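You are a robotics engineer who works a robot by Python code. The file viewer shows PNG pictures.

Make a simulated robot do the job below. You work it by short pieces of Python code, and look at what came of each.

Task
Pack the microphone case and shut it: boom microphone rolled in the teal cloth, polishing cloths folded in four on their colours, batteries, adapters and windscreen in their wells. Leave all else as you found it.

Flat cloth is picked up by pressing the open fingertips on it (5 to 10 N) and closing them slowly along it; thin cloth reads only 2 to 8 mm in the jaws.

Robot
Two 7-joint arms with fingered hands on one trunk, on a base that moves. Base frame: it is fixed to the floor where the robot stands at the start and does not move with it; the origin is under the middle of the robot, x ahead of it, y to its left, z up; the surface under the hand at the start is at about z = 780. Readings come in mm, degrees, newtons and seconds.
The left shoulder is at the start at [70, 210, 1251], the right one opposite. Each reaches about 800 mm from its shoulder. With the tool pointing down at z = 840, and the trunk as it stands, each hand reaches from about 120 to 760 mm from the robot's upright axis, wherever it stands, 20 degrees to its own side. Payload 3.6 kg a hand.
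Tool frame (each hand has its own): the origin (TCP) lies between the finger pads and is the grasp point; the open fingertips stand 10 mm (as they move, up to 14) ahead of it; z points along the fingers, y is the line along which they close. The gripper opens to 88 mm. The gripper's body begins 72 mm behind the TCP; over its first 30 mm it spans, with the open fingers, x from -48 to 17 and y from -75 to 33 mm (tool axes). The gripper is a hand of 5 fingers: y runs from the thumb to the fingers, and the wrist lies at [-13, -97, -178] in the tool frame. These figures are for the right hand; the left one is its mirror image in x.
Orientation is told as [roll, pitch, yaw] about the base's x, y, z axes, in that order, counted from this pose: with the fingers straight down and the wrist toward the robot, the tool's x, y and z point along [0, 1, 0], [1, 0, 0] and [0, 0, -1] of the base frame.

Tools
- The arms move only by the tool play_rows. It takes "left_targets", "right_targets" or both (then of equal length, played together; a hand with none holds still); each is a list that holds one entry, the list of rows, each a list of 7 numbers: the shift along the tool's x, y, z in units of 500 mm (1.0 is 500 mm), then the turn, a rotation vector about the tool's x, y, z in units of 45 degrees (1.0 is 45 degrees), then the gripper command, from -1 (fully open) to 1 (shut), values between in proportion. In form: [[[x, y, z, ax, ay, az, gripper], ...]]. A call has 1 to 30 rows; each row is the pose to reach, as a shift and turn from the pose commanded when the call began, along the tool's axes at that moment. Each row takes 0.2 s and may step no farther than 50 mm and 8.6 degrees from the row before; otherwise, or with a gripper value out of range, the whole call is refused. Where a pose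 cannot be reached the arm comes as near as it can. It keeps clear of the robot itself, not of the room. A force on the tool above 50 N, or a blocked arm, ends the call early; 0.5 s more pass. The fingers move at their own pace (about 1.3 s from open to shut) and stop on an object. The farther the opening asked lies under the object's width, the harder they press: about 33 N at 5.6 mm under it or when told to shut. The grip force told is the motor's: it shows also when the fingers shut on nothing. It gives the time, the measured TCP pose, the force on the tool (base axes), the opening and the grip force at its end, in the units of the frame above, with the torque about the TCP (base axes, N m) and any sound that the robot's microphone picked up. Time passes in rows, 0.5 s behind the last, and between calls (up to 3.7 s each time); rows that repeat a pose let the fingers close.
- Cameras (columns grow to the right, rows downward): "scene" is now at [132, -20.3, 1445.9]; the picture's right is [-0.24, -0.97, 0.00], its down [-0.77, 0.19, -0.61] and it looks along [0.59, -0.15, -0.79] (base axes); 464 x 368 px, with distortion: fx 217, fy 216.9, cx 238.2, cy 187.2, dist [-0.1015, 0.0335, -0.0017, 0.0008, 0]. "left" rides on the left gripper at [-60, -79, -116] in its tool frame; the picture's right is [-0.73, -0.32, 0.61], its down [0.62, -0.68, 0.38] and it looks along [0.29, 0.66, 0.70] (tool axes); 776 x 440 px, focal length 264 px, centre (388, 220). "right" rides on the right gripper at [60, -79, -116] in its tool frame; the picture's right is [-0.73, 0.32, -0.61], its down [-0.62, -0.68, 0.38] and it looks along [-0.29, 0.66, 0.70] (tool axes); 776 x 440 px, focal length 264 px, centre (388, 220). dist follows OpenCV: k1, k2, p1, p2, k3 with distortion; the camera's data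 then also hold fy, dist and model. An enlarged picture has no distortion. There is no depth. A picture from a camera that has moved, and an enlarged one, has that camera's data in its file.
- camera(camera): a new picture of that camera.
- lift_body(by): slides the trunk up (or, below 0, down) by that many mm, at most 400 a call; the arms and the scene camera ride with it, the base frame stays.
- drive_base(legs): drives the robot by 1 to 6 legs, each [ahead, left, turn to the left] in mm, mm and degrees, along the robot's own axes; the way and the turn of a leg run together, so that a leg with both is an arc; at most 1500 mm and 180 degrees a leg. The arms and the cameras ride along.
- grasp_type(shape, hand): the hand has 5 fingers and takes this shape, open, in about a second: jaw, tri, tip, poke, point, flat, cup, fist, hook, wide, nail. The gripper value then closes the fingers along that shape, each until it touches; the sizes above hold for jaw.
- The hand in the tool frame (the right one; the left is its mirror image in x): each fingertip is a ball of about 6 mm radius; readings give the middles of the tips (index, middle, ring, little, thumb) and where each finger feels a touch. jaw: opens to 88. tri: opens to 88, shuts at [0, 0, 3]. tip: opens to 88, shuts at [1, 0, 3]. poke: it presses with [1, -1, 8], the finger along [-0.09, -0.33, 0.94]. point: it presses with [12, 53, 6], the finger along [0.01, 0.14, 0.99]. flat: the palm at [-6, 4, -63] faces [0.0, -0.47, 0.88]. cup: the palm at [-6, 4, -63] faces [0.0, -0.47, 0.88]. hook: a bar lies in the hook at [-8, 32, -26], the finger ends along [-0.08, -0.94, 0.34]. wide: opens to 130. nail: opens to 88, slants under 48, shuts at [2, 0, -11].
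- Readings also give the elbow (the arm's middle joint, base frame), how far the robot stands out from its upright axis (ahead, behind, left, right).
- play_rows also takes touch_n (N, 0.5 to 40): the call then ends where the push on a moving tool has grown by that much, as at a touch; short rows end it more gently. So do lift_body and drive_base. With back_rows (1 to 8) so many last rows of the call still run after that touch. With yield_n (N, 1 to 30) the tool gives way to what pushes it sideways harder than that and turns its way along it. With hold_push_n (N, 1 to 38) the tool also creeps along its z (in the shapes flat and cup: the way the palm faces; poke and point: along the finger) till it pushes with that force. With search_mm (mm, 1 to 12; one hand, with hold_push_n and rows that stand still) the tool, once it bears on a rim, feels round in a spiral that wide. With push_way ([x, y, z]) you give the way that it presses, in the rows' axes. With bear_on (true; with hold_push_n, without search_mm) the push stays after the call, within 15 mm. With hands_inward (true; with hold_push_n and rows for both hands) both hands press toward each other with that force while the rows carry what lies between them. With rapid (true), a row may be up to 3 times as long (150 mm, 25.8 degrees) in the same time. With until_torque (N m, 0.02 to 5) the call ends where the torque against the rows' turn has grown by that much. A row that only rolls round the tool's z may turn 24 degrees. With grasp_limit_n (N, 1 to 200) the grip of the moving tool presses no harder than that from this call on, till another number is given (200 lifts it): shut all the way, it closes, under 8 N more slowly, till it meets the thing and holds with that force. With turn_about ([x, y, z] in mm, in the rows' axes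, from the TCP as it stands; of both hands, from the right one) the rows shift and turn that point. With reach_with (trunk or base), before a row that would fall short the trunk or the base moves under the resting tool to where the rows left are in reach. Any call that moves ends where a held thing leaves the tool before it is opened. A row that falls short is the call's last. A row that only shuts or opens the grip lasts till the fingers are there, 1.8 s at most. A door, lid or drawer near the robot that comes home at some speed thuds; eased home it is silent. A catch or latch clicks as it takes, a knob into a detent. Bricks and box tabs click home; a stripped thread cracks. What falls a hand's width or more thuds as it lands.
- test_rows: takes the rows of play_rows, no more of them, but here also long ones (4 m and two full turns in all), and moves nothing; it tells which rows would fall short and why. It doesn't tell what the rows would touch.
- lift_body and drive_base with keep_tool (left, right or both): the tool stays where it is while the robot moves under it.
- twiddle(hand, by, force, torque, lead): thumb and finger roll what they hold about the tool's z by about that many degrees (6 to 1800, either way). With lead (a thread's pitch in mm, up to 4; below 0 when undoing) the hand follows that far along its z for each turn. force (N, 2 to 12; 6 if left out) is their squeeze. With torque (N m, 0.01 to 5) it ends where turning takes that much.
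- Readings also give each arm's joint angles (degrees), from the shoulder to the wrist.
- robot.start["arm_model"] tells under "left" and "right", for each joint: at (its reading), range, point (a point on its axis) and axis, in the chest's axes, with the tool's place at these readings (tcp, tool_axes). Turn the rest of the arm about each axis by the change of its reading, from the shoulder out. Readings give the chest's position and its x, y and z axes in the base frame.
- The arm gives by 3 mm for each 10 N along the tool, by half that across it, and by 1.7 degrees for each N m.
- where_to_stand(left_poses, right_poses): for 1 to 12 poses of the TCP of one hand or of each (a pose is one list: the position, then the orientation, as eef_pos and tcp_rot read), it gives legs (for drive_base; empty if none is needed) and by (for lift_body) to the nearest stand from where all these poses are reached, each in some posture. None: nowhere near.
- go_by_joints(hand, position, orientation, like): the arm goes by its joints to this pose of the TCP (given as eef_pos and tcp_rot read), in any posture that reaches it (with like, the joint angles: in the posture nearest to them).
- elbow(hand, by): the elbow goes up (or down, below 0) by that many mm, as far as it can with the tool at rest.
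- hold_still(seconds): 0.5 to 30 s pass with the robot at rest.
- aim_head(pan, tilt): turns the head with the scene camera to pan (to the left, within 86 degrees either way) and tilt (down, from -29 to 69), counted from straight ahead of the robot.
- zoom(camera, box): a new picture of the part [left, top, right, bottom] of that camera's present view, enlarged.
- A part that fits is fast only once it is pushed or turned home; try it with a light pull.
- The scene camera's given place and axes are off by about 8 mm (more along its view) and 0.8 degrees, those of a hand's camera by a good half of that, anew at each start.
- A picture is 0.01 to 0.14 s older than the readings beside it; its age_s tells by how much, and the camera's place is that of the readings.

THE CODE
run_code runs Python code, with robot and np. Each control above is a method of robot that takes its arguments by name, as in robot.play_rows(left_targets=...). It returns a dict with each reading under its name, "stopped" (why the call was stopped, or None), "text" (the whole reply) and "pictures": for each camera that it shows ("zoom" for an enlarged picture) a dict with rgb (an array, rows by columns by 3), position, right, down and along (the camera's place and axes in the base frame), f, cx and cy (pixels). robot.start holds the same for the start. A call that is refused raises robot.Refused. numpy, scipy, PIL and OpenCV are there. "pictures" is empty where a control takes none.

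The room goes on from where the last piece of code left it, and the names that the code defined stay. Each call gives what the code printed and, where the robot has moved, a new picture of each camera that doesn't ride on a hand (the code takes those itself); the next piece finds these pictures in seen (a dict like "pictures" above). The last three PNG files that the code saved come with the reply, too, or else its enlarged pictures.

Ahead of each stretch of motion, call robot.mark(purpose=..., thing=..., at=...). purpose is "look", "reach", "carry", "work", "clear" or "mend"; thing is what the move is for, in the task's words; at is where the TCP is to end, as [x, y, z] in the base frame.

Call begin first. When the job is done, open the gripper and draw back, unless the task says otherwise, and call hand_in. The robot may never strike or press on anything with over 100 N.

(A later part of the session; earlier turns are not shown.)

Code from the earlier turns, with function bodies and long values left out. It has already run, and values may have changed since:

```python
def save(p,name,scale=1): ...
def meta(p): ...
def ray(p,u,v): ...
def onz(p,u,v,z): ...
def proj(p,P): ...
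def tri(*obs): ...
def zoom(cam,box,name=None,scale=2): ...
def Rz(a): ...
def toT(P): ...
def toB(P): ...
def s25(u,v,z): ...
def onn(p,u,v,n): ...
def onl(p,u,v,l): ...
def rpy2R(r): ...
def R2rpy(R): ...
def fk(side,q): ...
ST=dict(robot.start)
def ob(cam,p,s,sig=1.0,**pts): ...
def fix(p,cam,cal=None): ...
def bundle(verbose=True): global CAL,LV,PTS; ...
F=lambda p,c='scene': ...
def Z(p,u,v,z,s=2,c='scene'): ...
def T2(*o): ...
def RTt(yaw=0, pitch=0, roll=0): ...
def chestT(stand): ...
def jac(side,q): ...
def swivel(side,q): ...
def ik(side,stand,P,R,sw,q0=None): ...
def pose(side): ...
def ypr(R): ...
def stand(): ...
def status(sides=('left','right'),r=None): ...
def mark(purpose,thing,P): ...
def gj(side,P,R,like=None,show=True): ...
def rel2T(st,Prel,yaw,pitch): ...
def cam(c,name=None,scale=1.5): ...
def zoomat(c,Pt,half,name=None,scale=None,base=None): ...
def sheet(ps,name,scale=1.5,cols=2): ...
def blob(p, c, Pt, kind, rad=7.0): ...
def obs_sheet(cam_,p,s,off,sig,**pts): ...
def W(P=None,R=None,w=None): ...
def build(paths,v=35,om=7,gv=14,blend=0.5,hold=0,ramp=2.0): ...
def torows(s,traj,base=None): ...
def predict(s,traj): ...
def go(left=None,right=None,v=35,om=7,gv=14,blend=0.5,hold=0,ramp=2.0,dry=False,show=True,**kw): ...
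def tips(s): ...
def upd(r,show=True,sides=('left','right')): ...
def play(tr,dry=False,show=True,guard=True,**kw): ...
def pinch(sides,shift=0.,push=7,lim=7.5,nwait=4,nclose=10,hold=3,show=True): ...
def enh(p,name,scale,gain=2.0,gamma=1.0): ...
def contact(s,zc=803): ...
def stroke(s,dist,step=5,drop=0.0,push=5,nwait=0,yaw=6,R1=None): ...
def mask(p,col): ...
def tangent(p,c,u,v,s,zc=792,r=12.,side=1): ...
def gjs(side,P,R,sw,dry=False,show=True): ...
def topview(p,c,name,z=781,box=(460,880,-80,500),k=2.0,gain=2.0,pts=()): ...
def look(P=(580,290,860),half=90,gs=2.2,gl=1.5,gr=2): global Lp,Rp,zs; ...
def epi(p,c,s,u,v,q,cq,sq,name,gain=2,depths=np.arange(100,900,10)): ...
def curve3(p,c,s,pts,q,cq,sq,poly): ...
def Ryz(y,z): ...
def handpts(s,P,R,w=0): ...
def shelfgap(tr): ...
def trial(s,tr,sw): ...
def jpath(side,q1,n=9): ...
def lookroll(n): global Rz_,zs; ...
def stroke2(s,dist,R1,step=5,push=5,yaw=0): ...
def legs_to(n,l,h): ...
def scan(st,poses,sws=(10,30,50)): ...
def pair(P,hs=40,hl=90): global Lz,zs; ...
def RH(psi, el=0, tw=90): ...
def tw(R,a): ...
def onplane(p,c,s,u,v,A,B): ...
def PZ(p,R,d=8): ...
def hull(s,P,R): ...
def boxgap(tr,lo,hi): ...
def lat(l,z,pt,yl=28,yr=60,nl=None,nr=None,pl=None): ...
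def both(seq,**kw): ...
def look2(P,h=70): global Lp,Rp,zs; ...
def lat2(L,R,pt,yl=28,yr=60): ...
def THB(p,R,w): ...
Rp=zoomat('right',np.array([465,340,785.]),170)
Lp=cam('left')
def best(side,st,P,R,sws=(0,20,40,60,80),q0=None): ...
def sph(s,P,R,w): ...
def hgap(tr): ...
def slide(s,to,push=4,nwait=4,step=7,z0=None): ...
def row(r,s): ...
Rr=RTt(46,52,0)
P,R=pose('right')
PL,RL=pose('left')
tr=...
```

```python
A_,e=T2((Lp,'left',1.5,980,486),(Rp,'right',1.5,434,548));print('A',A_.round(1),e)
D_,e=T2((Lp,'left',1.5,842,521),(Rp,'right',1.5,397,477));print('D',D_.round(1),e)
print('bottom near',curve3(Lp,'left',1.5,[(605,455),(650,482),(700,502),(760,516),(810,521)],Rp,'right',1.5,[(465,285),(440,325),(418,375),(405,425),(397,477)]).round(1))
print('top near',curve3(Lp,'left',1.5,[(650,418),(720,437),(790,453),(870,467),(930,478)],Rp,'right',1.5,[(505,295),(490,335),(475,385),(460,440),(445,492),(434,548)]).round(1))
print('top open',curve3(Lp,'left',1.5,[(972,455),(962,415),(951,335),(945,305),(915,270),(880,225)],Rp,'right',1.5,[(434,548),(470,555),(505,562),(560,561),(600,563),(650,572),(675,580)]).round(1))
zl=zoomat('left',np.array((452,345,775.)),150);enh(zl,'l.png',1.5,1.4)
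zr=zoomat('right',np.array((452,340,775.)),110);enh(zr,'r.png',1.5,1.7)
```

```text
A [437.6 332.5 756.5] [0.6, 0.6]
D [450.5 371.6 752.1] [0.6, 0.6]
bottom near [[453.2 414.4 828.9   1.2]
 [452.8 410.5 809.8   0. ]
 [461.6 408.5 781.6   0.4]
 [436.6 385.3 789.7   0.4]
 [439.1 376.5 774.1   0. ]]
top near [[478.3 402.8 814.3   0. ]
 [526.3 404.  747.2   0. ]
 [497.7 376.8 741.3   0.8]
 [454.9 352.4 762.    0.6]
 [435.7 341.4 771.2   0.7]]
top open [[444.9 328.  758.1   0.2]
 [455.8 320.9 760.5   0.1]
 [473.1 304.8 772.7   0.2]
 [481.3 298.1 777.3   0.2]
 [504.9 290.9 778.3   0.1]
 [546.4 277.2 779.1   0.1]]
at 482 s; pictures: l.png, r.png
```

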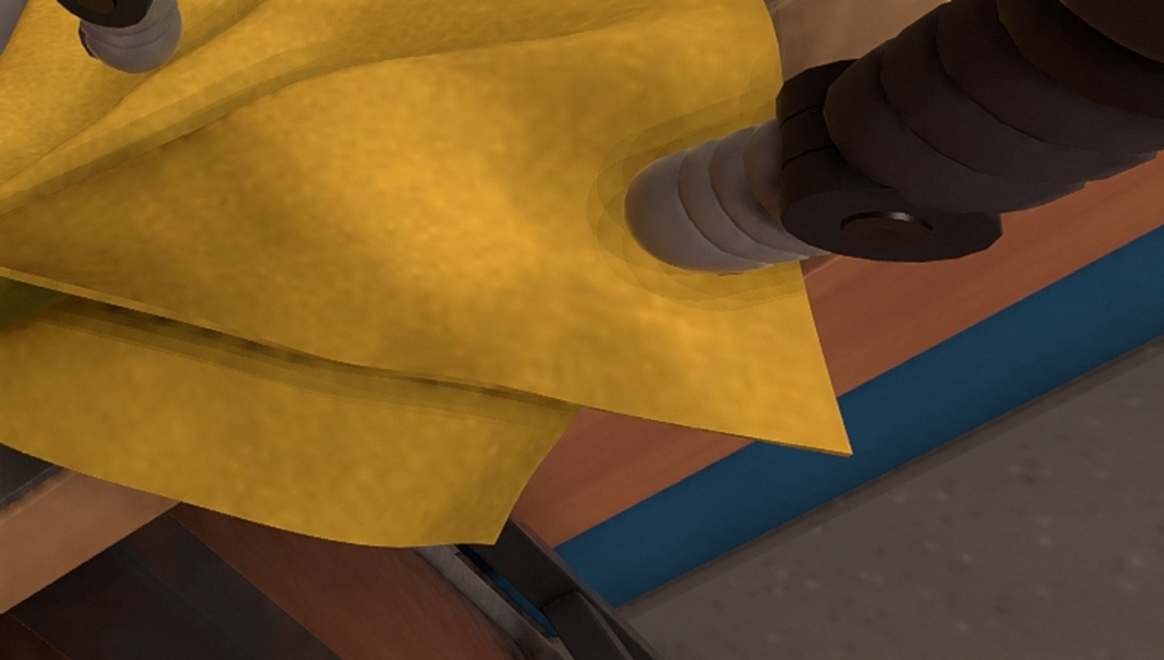

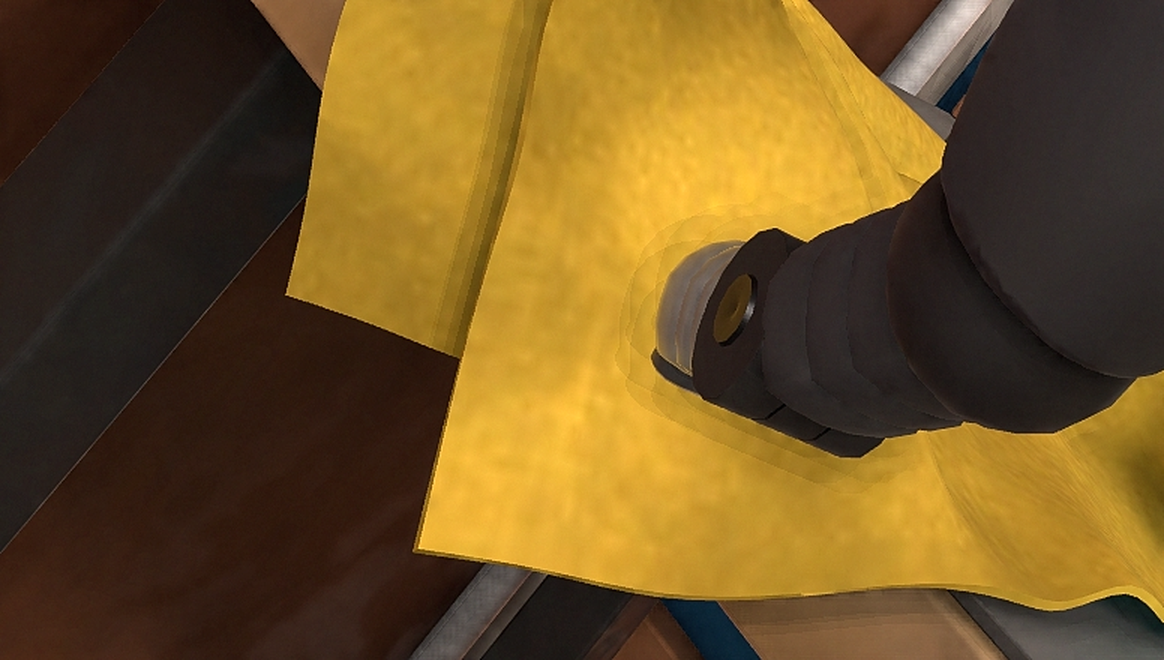

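```python
st=stand();print(st)
qR=np.array(ST['right_joint angles'],float);qL=np.array(ST['left_joint angles'],float)
for M in ((520,300,1130),(520,300,1250),(540,250,1350),(480,380,900)):
  M=np.array(M,float)
  for yaw,pt in ((0,50),(15,65),(15,85)):
    bl=best('left',st,M,RTt(yaw,pt,0),sws=(0,25,50));print(M,(yaw,pt),'L',round(bl[0]),round(bl[3]),bl[1].round(),bl[2].round())
  C=M+[-20,-15,-95]
  for yaw,pt in ((30,110),(45,110),(45,135),(70,110),(70,90)):
    br=best('right',st,C,RTt(yaw,pt,0),sws=(-20,0,25,50));print('    R',(yaw,pt),round(br[0]),round(br[3]),br[1].round(),br[2].round())
```

```text
(np.float64(130.88714867100575), np.float64(-47.651383115016095), 35.0, 1228.0)
[ 520.  300. 1130.] (0, 50) L 10 0 [  16.   -1.   -4.  131. -146.   65.  162.] [164. 220. 941.]
[ 520.  300. 1130.] (15, 65) L -2 -7 [   3.   -7.  -11.  133. -164.   37.  163.] [127. 154. 926.]
[ 520.  300. 1130.] (15, 85) L 22 50 [ 23.  37. -50. 122. -80. -40. 106.] [ 68. 366. 996.]
    R (30, 110) 7 0 [  11.  -10.  -42.   69. -155.  -74.  129.] [331. -74. 940.]
    R (45, 110) 8 25 [  20.    3.  -58.   74. -138.  -73.  134.] [ 400. -105.  944.]
    R (45, 135) -291 14 [  19.   -4.  -44.   67. -164.  -81.  149.] [382. -81. 947.]
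    R (70, 110) 8 50 [  31.   14.  -72.   76. -131.  -73.  155.] [ 472. -123.  974.]
    R (70, 90) 32 50 [  29.   23.  -70.   98. -113.  -49.  138.] [ 487. -174.  977.]
[ 520.  300. 1250.] (0, 50) L -63 -1 [  37.   -4.   -3.  130. -149.   81.  172.] [ 249.  265. 1001.]
[ 520.  300. 1250.] (15, 65) L -72 -20 [  22.  -23.   -2.  137. -164.   64.  155.] [247. 142. 979.]
[ 520.  300. 1250.] (15, 85) L -1 -3 [  14.   -7.  -13.  133. -164.   26.  166.] [173. 186. 940.]
    R (30, 110) 16 25 [  25.    1.  -59.   92. -124.  -65.  102.] [414. -81. 957.]
    R (45, 110) 26 25 [  23.    5.  -55.   97. -128.  -55.  118.] [ 420. -107.  951.]
    R (45, 135) 0 25 [  30.   -3.  -51.   71. -154.  -81.  141.] [425. -54. 973.]
    R (70, 110) 24 50 [  37.   19.  -68.   99. -119.  -57.  142.] [ 506. -135.  996.]
    R (70, 90) 29 25 [  18.   13.  -44.  115. -101.  -18.  116.] [ 432. -156.  947.]
[ 540.  250. 1350.] (0, 50) L -269 -5 [  49.  -16.   -7.  123. -160.   81.  172.] [ 316.  232. 1059.]
[ 540.  250. 1350.] (15, 65) L -286 -5 [  45.  -14.   -7.  131. -164.   76.  172.] [ 301.  232. 1040.]
[ 540.  250. 1350.] (15, 85) L -136 -14 [  27.  -23.  -11.  131. -164.   42.  156.] [266. 150. 993.]
    R (30, 110) 28 25 [  26.    5.  -51.  114. -110.  -51.   86.] [437. -97. 961.]
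    R (45, 110) 26 25 [  24.    9.  -47.  118. -110.  -40.  102.] [ 442. -122.  957.]
    R (45, 135) 15 25 [  29.    5.  -44.   97. -149.  -61.  138.] [449. -90. 970.]
    R (70, 110) 26 50 [  38.   27.  -57.  118. -104.  -44.  131.] [ 532. -171. 1016.]
    R (70, 90) 13 0 [ 13.  -5. -21. 131.  33. -20. -24.] [365. -96. 937.]
[480. 380. 900.] (0, 50) L 43 50 [  2.  37. -23. 101. -59.  10.  93.] [ -2. 328. 976.]
[480. 380. 900.] (15, 65) L 21 50 [   1.   34.  -34.   97. -122.  -26.  151.] [  1. 312. 966.]
[480. 380. 900.] (15, 85) L 2 50 [   7.   28.  -40.   77. -142.  -55.  170.] [ 41. 303. 955.]
    R (30, 110) -664 -14 [  13.  -21.  -35.   34. -164.  -81.  140.] [309. -30. 960.]
    R (45, 110) -586 -4 [  16.  -17.  -40.   31. -164.  -81.  152.] [327. -34. 958.]
    R (45, 135) -1029 10 [  16.   -9.  -49.   45. -164.  -81.  147.] [353. -64. 947.]
    R (70, 110) -534 14 [  21.  -12.  -50.   29. -164.  -81.  172.] [359. -40. 959.]
    R (70, 90) -202 43 [  29.  -16.  -77.   13. -133.  -81.  172.] [360.  -6. 980.]
at 482 s; pictures: none, as the robot has not moved
```

```python
PL,RL=pose('left')
L=[W((470,402,880),RTt(2,42,0)),W((495,365,990),RTt(8,62,0)),W((520,310,1140),RTt(12,75,0))]
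Rw=[W((420,285,830),RTt(48,58,0),50),W((405,235,890),RTt(48,82,0),50),W((425,215,985),RTt(47,105,0),50)]
tr=build({'left':L,'right':Rw},v=30)
print(hgap(tr),len(tr['left']))
for s in tr:
    o=predict(s,tr[s]);print(s,'err',o[:,4].max().round(1),'elb l',o[:,1].max().round());print(o[::3,5:].round(),o[-1].round())
```

```text
(34, 9, (15, 5)) 14
left err 0.0 elb l 335.0
[[   4.   34.  -19.   98. -120.   25.  148.]
 [   2.   37.  -21.  104. -102.   10.  136.]
 [  -2.   27.  -15.  113. -112.    6.  139.]
 [  -2.    9.   -7.  122. -126.   18.  140.]
 [   1.   -4.   -7.  128. -137.   25.  142.]] [ 120.  157.  925.   -6.    0.    2.   -6.   -7.  128. -139.   26.  142.]
right err 0.0 elb l -100.0
[[  17.   -0.  -71.   72.  -81.  -57.  104.]
 [  12.    7.  -77.   82.  -93.  -64.  109.]
 [  13.   11.  -82.   82. -109.  -76.  116.]
 [  14.   13.  -81.   85. -119.  -81.  119.]
 [  13.   13.  -74.   87. -131.  -81.  123.]] [ 398. -172.  934.   29.    0.   13.   13.  -74.   87. -131.  -81.  123.]
at 482 s; pictures: none, as the robot has not moved
```

```python
Rw=[W((420,285,830),RTt(50,56,0),50),W((410,235,895),RTt(54,76,0),50),W((440,215,1000),RTt(55,98,0),50)]
L=[W((470,402,880),RTt(2,42,0)),W((495,370,990),RTt(8,62,0)),W((520,320,1140),RTt(10,72,0))]
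tr=build({'left':L,'right':Rw},v=26)
print(hgap(tr))
mark('carry','yellow cloth',(520,320,1140))
play(tr)
look2((520,310,1020),110)
```

```text
(39, 11, (15, 5))
 t=485.3 L P [ 520.3  318.1 1140.1] ypr [10.  72.2 -0. ] w 0.6 gf 9.8 F [-0.5 -1.   0.4] elb [118. 182. 928.] sw -1 q [4, -2, -6, 129, -141, 29, 150]
 t=485.3 R P [439.9 213.6 999.6] ypr [-125.5   81.8 -179.2] w 51.2 gf 0.1 F [0.1 0.3 0.2] elb [ 423. -204.  942.] sw 34 q [14, 21, -73, 98, -125, -69, 125]
at 488 s; pictures: scene, s.png, l.png, r.png
```

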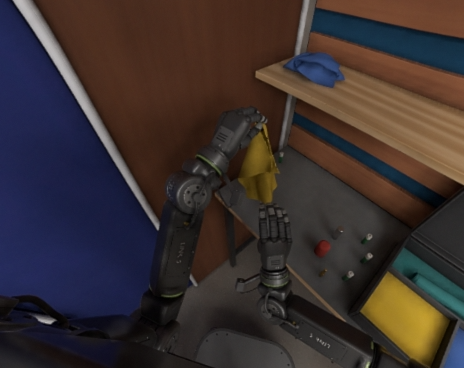

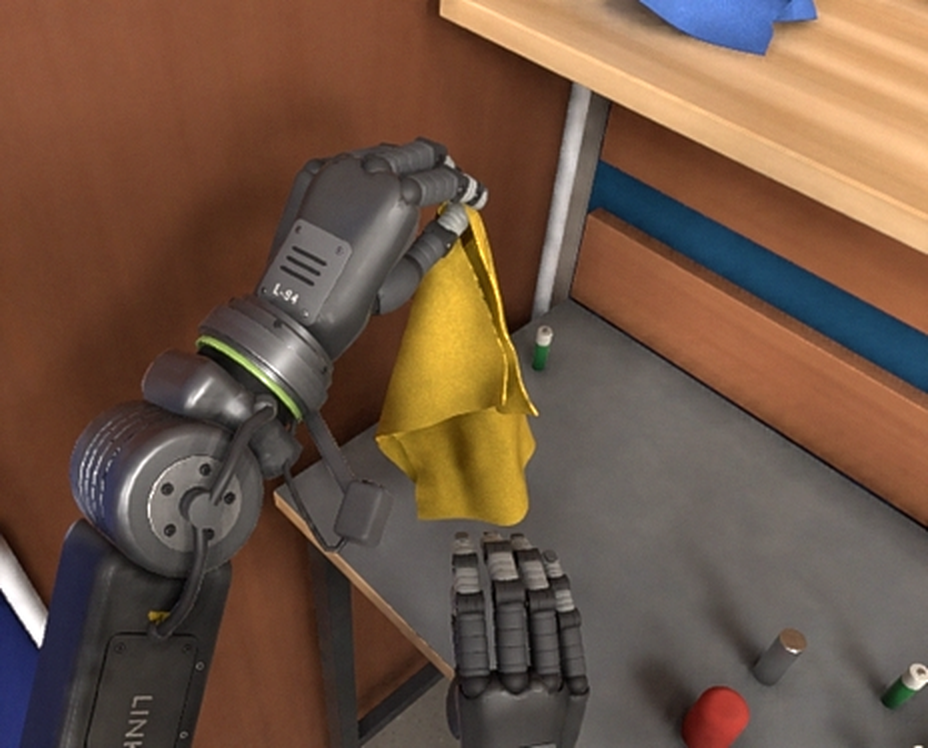

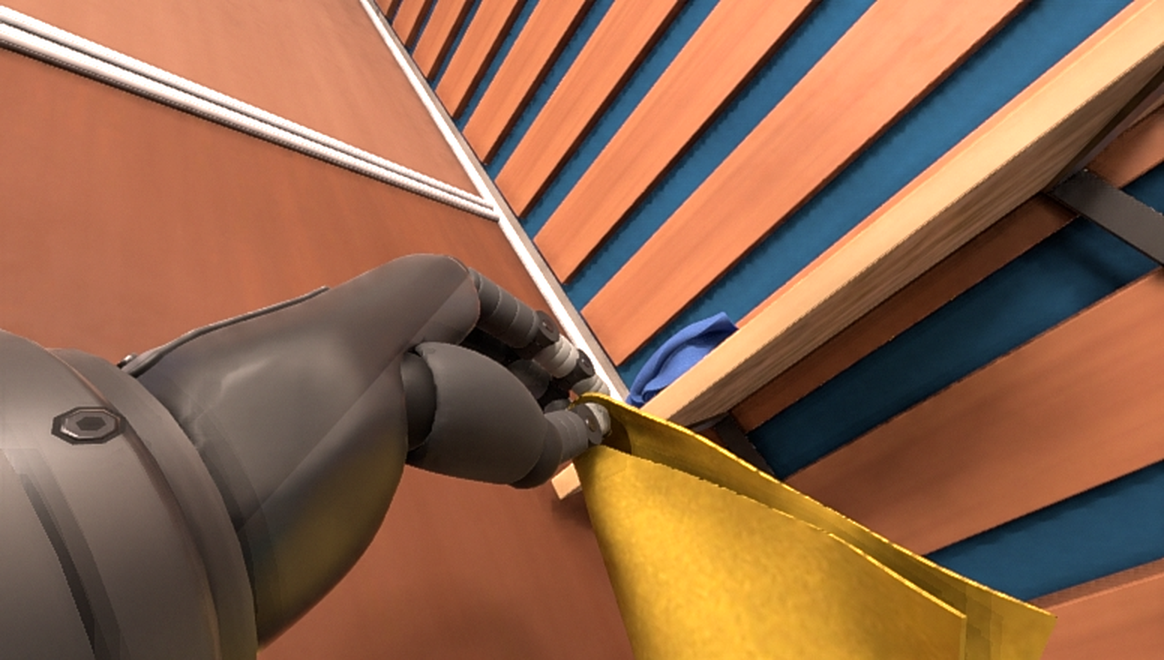

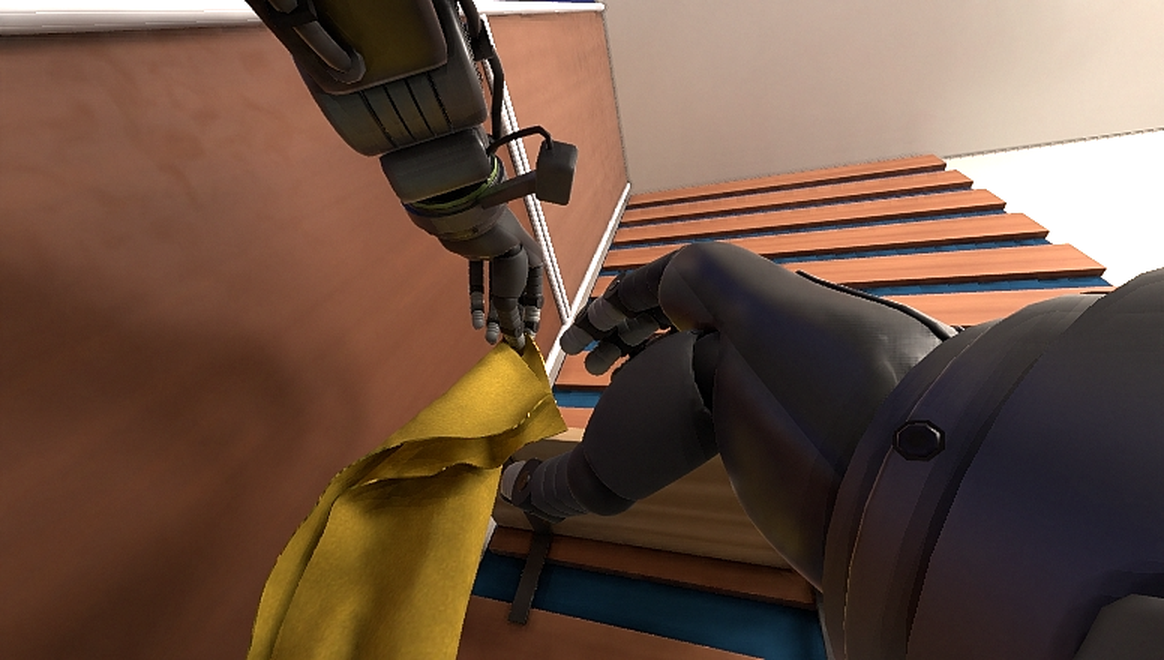

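```python
zs=zoomat('scene',np.array((510,300,1030.)),50);enh(zs,'s.png',2,1.8)
zr=zoomat('right',np.array((510,305,1030.)),100);enh(zr,'r.png',1.5,1.5)
zl=zoom('left',[476,270,776,440]);enh(zl,'l.png',1.5,1.0)
```

```text
at 488 s; pictures: s.png, r.png, l.png
```

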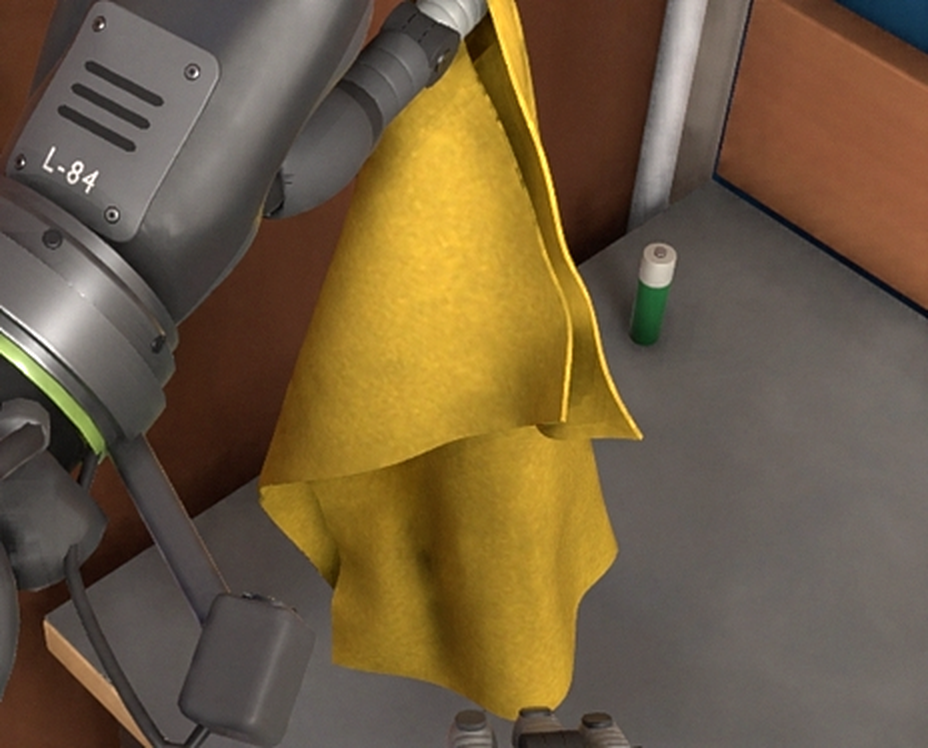

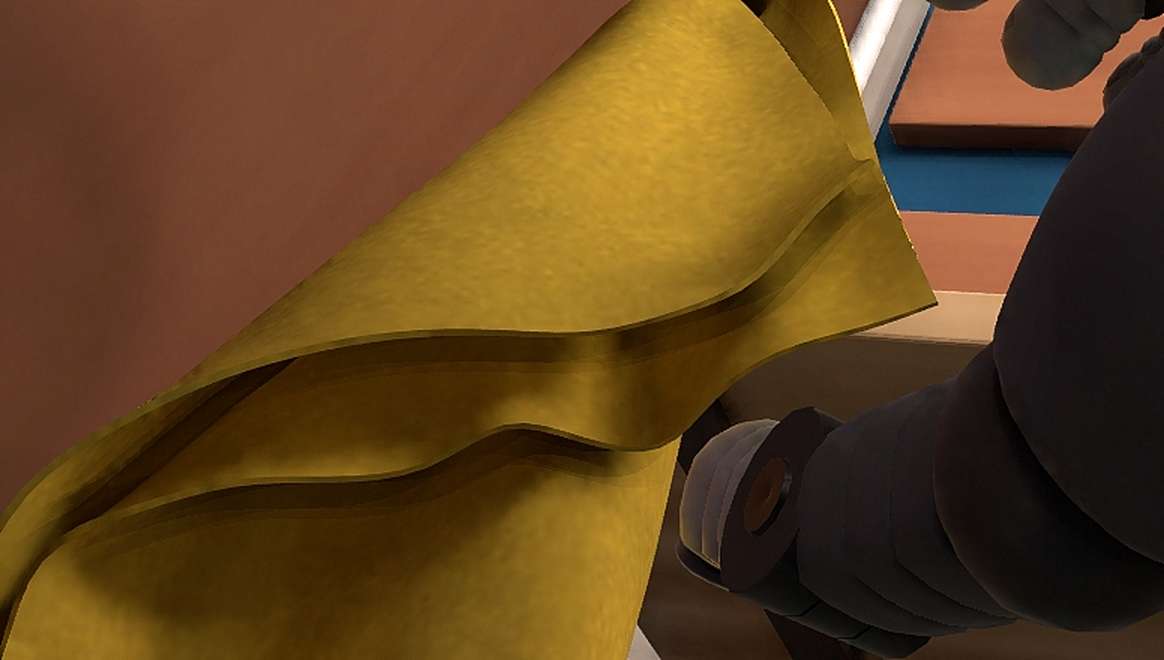

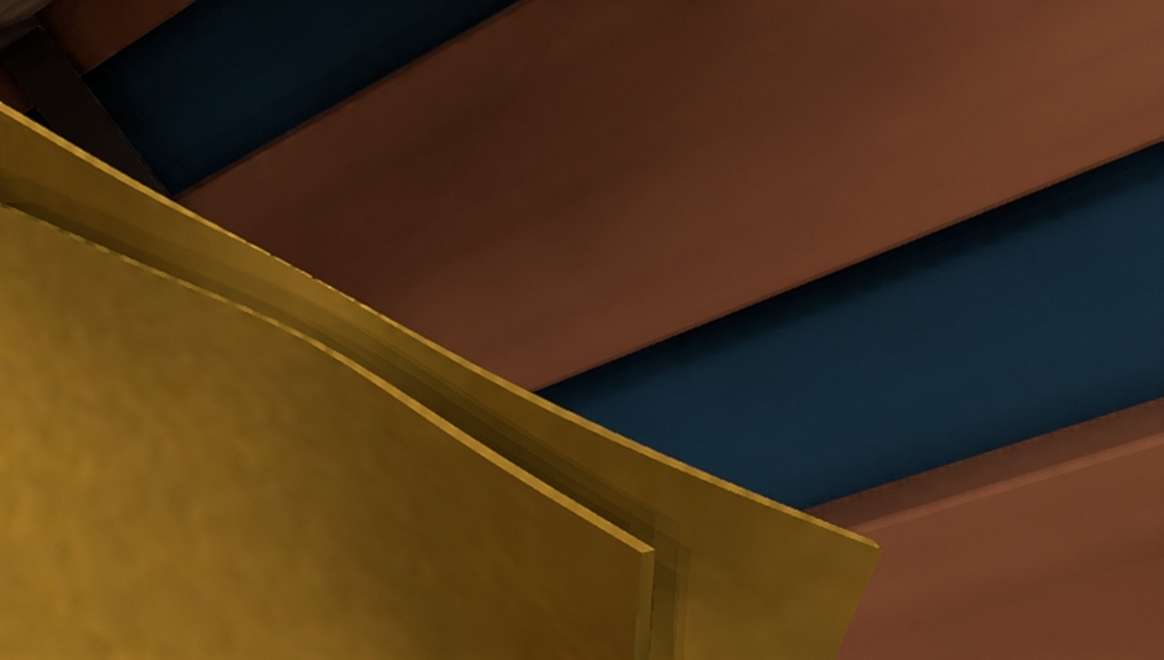

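```python
A_,e=T2((zs,'scene',2,642,438),(zr,'right',1.5,937,302),(zl,'left',1.5,880,546));print('A',A_.round(1),e)
D_,e=T2((zs,'scene',2,565,422),(zr,'right',1.5,869,161),(zl,'left',1.5,653,550));print('D',D_.round(1),e)
print('D open',curve3(zr,'right',1.5,[(820,213),(760,278),(680,312),(590,333),(450,332),(300,352),(150,405)],zs,'scene',2,[(565,422),(520,427),(450,441),(390,465),(330,480),(262,488)]).round(1))
print('D near',curve3(zs,'scene',2,[(568,380),(568,320),(550,260),(525,190),(495,120)],zl,'left',1.5,[(653,550),(560,495),(450,425),(330,352),(240,305),(130,260),(10,203)]).round(1))
print('A near',curve3(zs,'scene',2,[(615,390),(598,330),(575,270),(550,190)],zl,'left',1.5,[(880,546),(750,490),(620,432),(480,370),(330,290),(170,200),(0,100)]).round(1))
print('A open',curve3(zr,'right',1.5,[(860,328),(790,350),(730,385)],zs,'scene',2,[(642,438),(600,437),(560,438),(540,428)]).round(1))
print(tips('left')[4], T2((zs,'scene',2,333,662),(Rp,'right',1.5,250,655)))
```

```text
A [ 517.4  248.8 1044.6] [2.4, 0.7, 1.8]
D [ 497.9  258.3 1056.6] [2.5, 1.2, 1.5]
D open [[ 498.8  265.  1046.8    0.1]
 [ 502.9  273.  1036.7    0. ]
 [ 500.9  282.4 1027.9    0.1]
 [ 496.1  292.1 1019.6    0.1]
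 [ 483.1  304.2 1009.     0.1]
 [ 474.8  317.9  998.2    0.1]
 [ 471.6  332.   986.3    0. ]]
D near [[ 507.2  263.8 1057.9    0.1]
 [ 514.2  272.  1067.6    0.1]
 [ 515.5  281.1 1080.1    0. ]
 [ 516.6  292.4 1094.1    0.2]
 [ 527.4  305.2 1096.6   14.1]]
A near [[ 516.7  256.5 1053.6    0. ]
 [ 518.9  266.2 1065.5    0. ]
 [ 517.   274.3 1080.6    0.1]
 [ 515.8  284.2 1099.8    0.1]]
A open [[ 513.7  259.1 1036.5    0. ]
 [ 512.   268.4 1030.4    0. ]
 [ 514.6  276.9 1024.8    1.2]]
[ 521.5  315.2 1137.4] (array([479.3, 319.7, 908. ]), [3.4, 3.4])
at 488 s; pictures: none, as the robot has not moved
```

```python
Rg=RH(88,-12,-85)
tgt=np.array([509.,272,1049])
tr=build({'right':[W((480,190,1035),RH(75,-5,-50),48),W(tgt-45*Rg[:,2],Rg,46)]},v=28)
print(hgap(tr),len(tr['right']));o=predict('right',tr['right']);print(o[:,4].max(),o[-1].round())
print(hgap({'right':[(tgt,Rg,46)]}))
if hgap(tr)[0]>15 and o[:,4].max()<1:
    mark('reach','yellow cloth',tgt)
    play(tr)
    look2((510,270,1050),55);print(tips('right').round(1))
```

```text
(41, 0, (15, 5)) 16
7.089536751750709e-06 [ 450. -208.  957.   33.    0.   17.   24.  -53.  132.  -31.  -62.  131.]
(24, 0, (15, 15))
 t=491.2 R P [ 507.8  228.9 1058.2] ypr [-0.9  4.9 78.1] w 46.0 gf 0.0 F [0.1 0.8 0.3] elb [ 448. -210.  954.] sw 33 q [17, 24, -53, 132, -32, -61, 131]
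[[ 536.6  231.7 1065.5]
 [ 537.2  229.9 1051.2]
 [ 538.7  223.6 1038.3]
 [ 541.2  211.4 1027.3]
 [ 478.6  232.1 1055. ]]
at 491 s; pictures: scene, s.png, l.png, r.png
```

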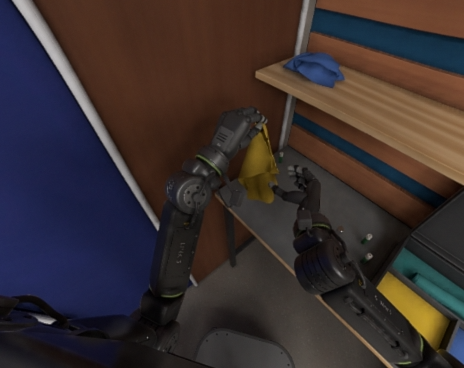

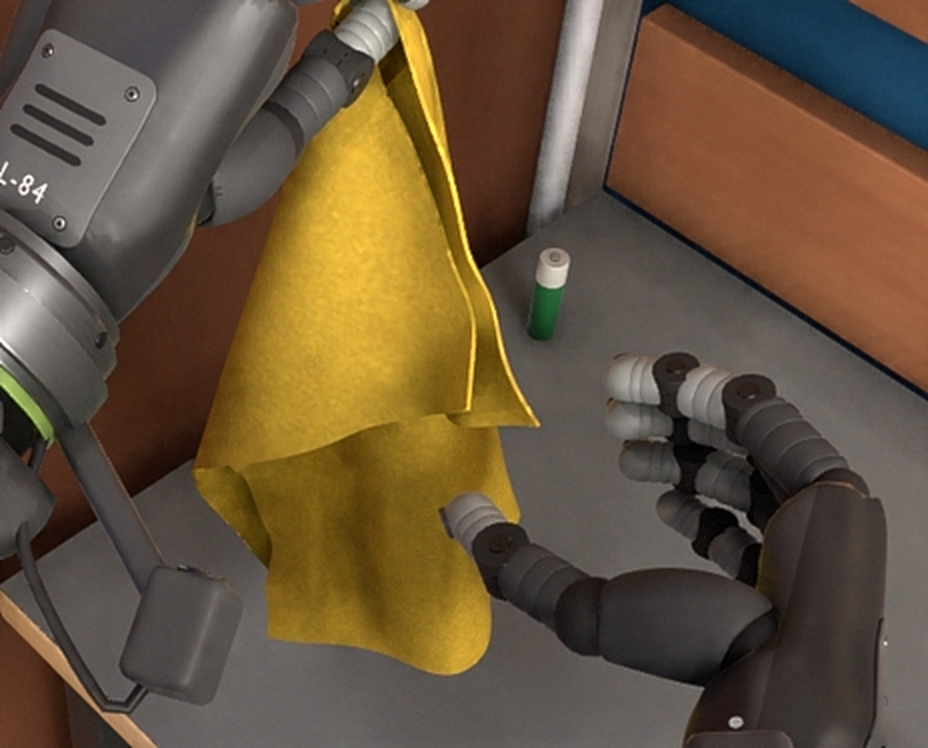

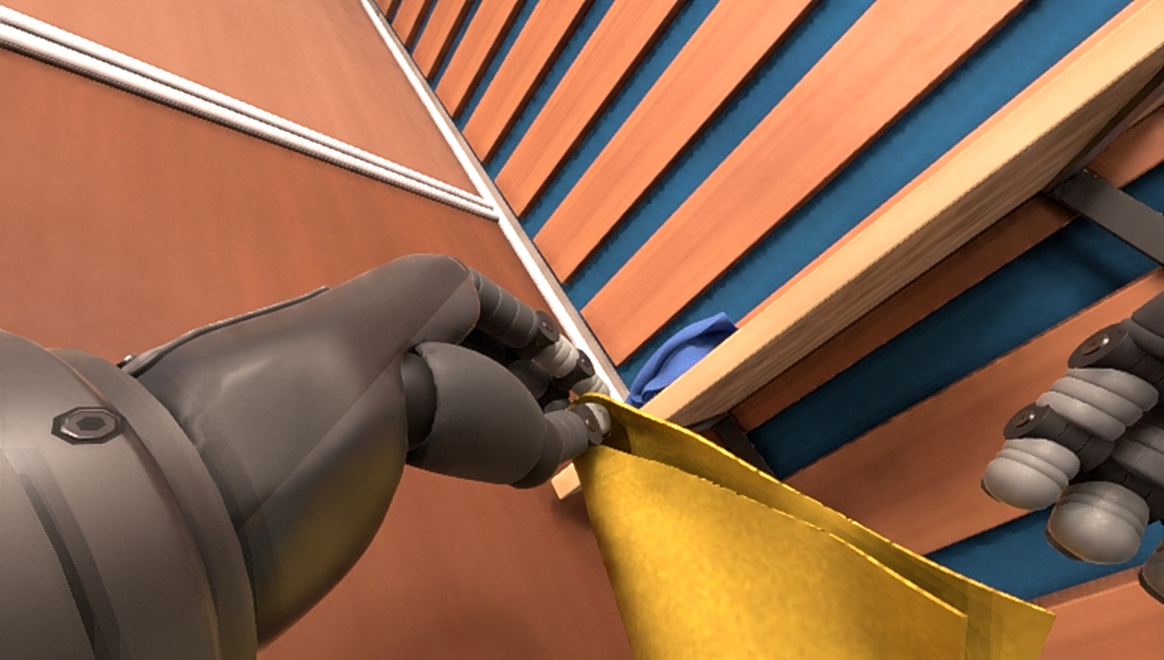

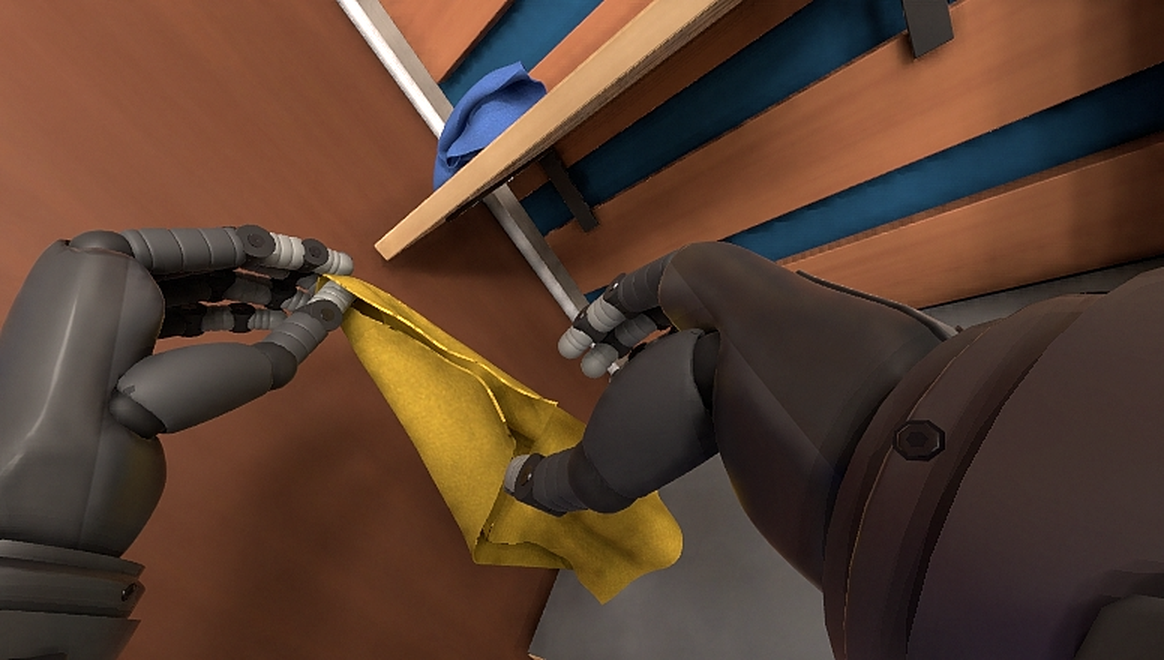

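```python
print('A',T2((zs,'scene',2,540,426),(Rp,'right',1.5,557,403),(Lp,'left',1.5,1056,616)))
print('D',T2((zs,'scene',2,469,411),(Rp,'right',1.5,513,432),(Lp,'left',1.5,966,616)))
tgt=np.array([510.,273,1049])
go(right=[W(tgt+[0,-20,4],Rg,46),W(tgt,Rg,38)],v=16,show=False)
look2((510,270,1050),45);print(tips('right').round(1))
```

```text
A (array([ 518.6,  248.3, 1046.6]), [3.7, 4.3, 2.4])
D (array([ 499.2,  257.7, 1056.5]), [2.2, 0.6, 1.9])
[[ 533.2  276.7 1055. ]
 [ 536.   273.  1041.2]
 [ 536.8  267.1 1027.4]
 [ 541.1  254.5 1017.6]
 [ 484.5  274.5 1045.9]]
at 493 s; pictures: scene, s.png, l.png, r.png
```

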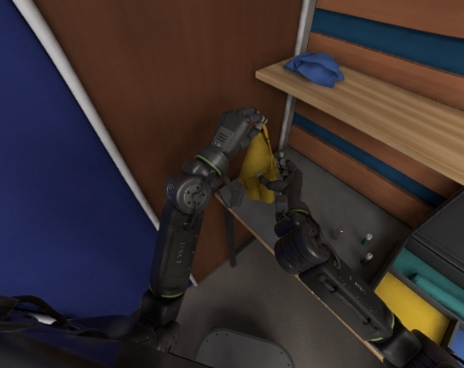

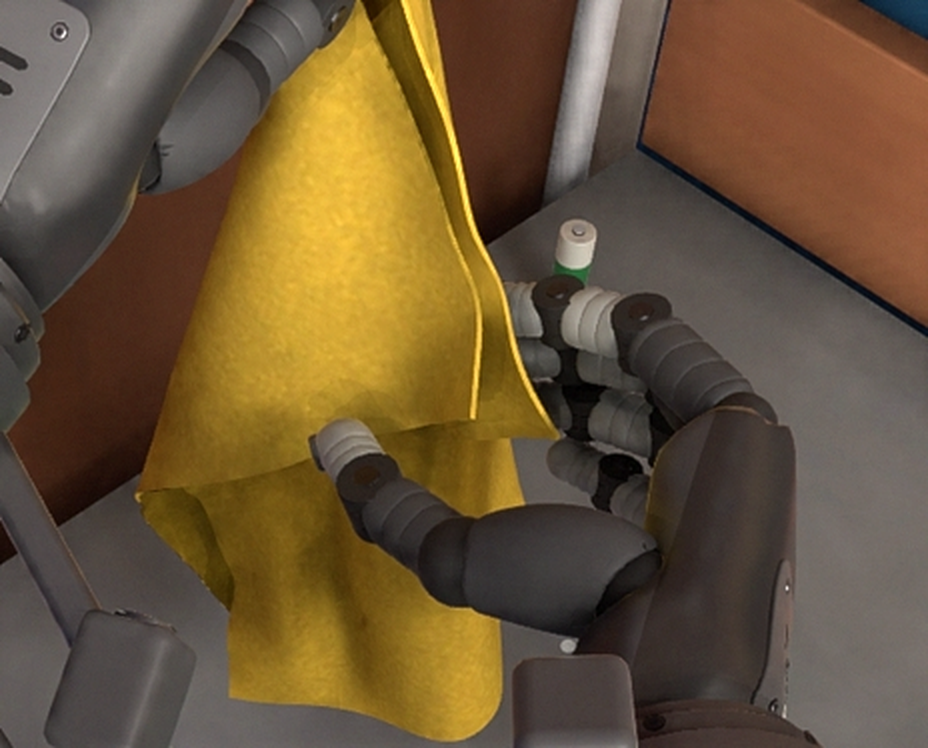

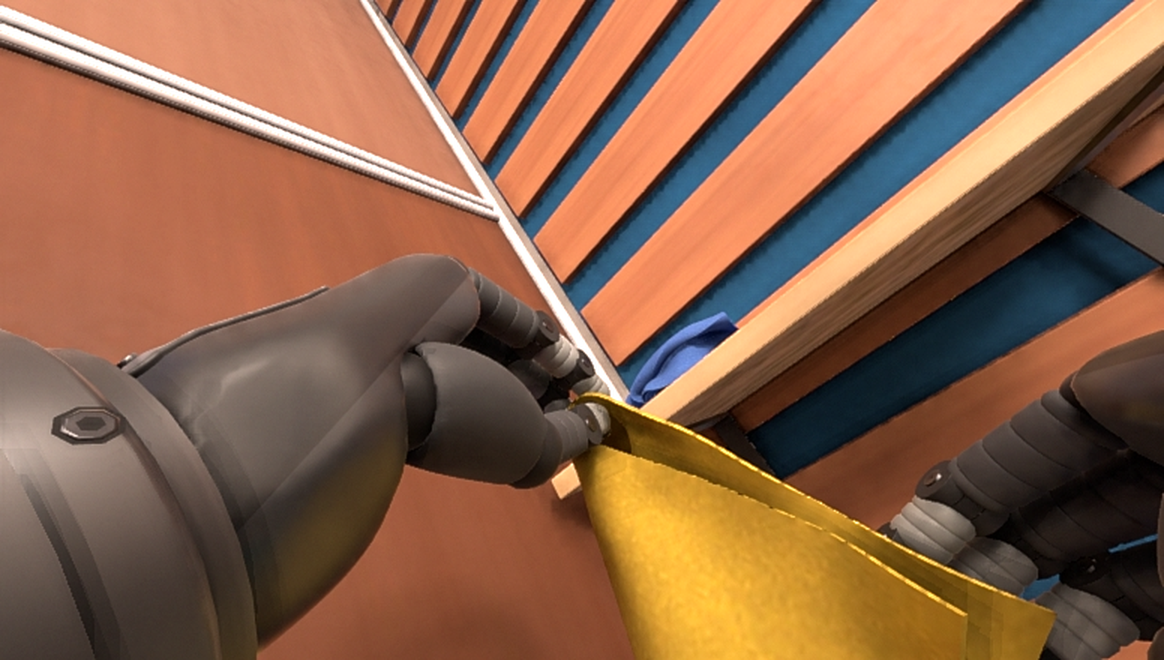

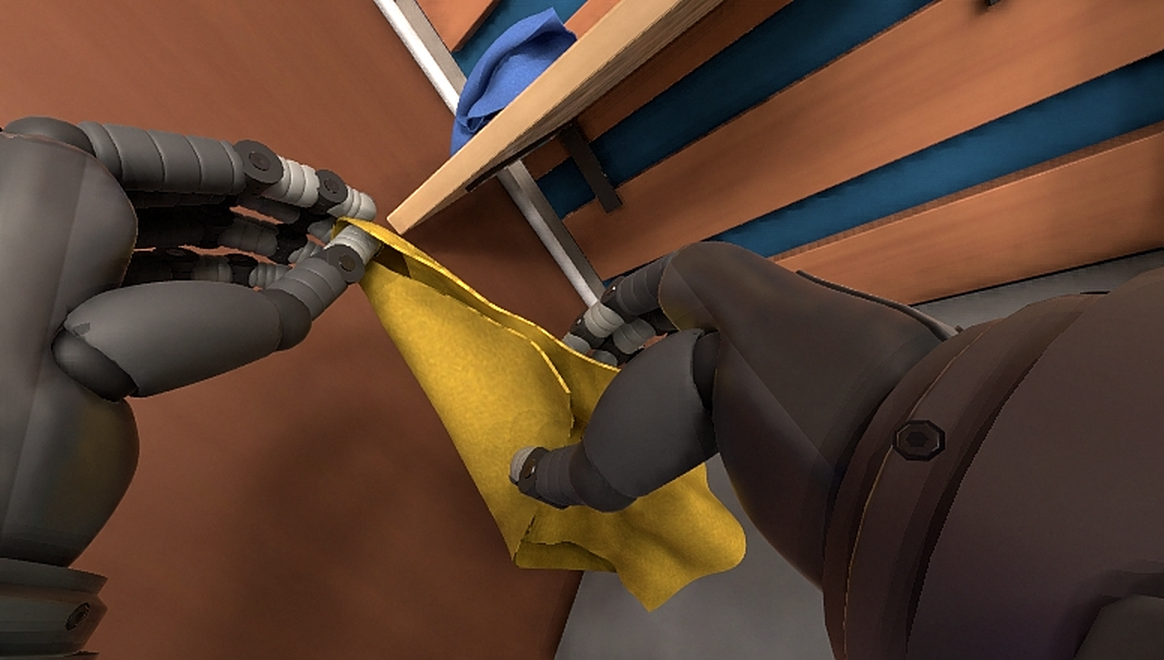

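```python
P,R=pose('right')
go(right=[W((513,274,1052),Rg,0)],gv=9,hold=3)
look2((510,280,1070),50);print(tips('right').round(1))
```

```text
extra {'left_mean force': [-0.24, 0.24, -0.24], 'right_mean force': [0.21, 0.32, 0.09]}
 t=495.8 R P [ 514.4  274.2 1052.6] ypr [-1.2  4.7 77.9] w 4.0 gf 10.2 F [-0.9 -0.3 -0.3] elb [ 451. -168.  956.] sw 31 q [21, 17, -54, 123, -32, -61, 131]
[[ 520.4  277.6 1056. ]
 [ 522.5  275.  1043.3]
 [ 518.1  270.1 1030.1]
 [ 521.1  256.3 1020.4]
 [ 507.7  276.5 1051.1]]
at 496 s; pictures: scene, s.png, l.png, r.png
```

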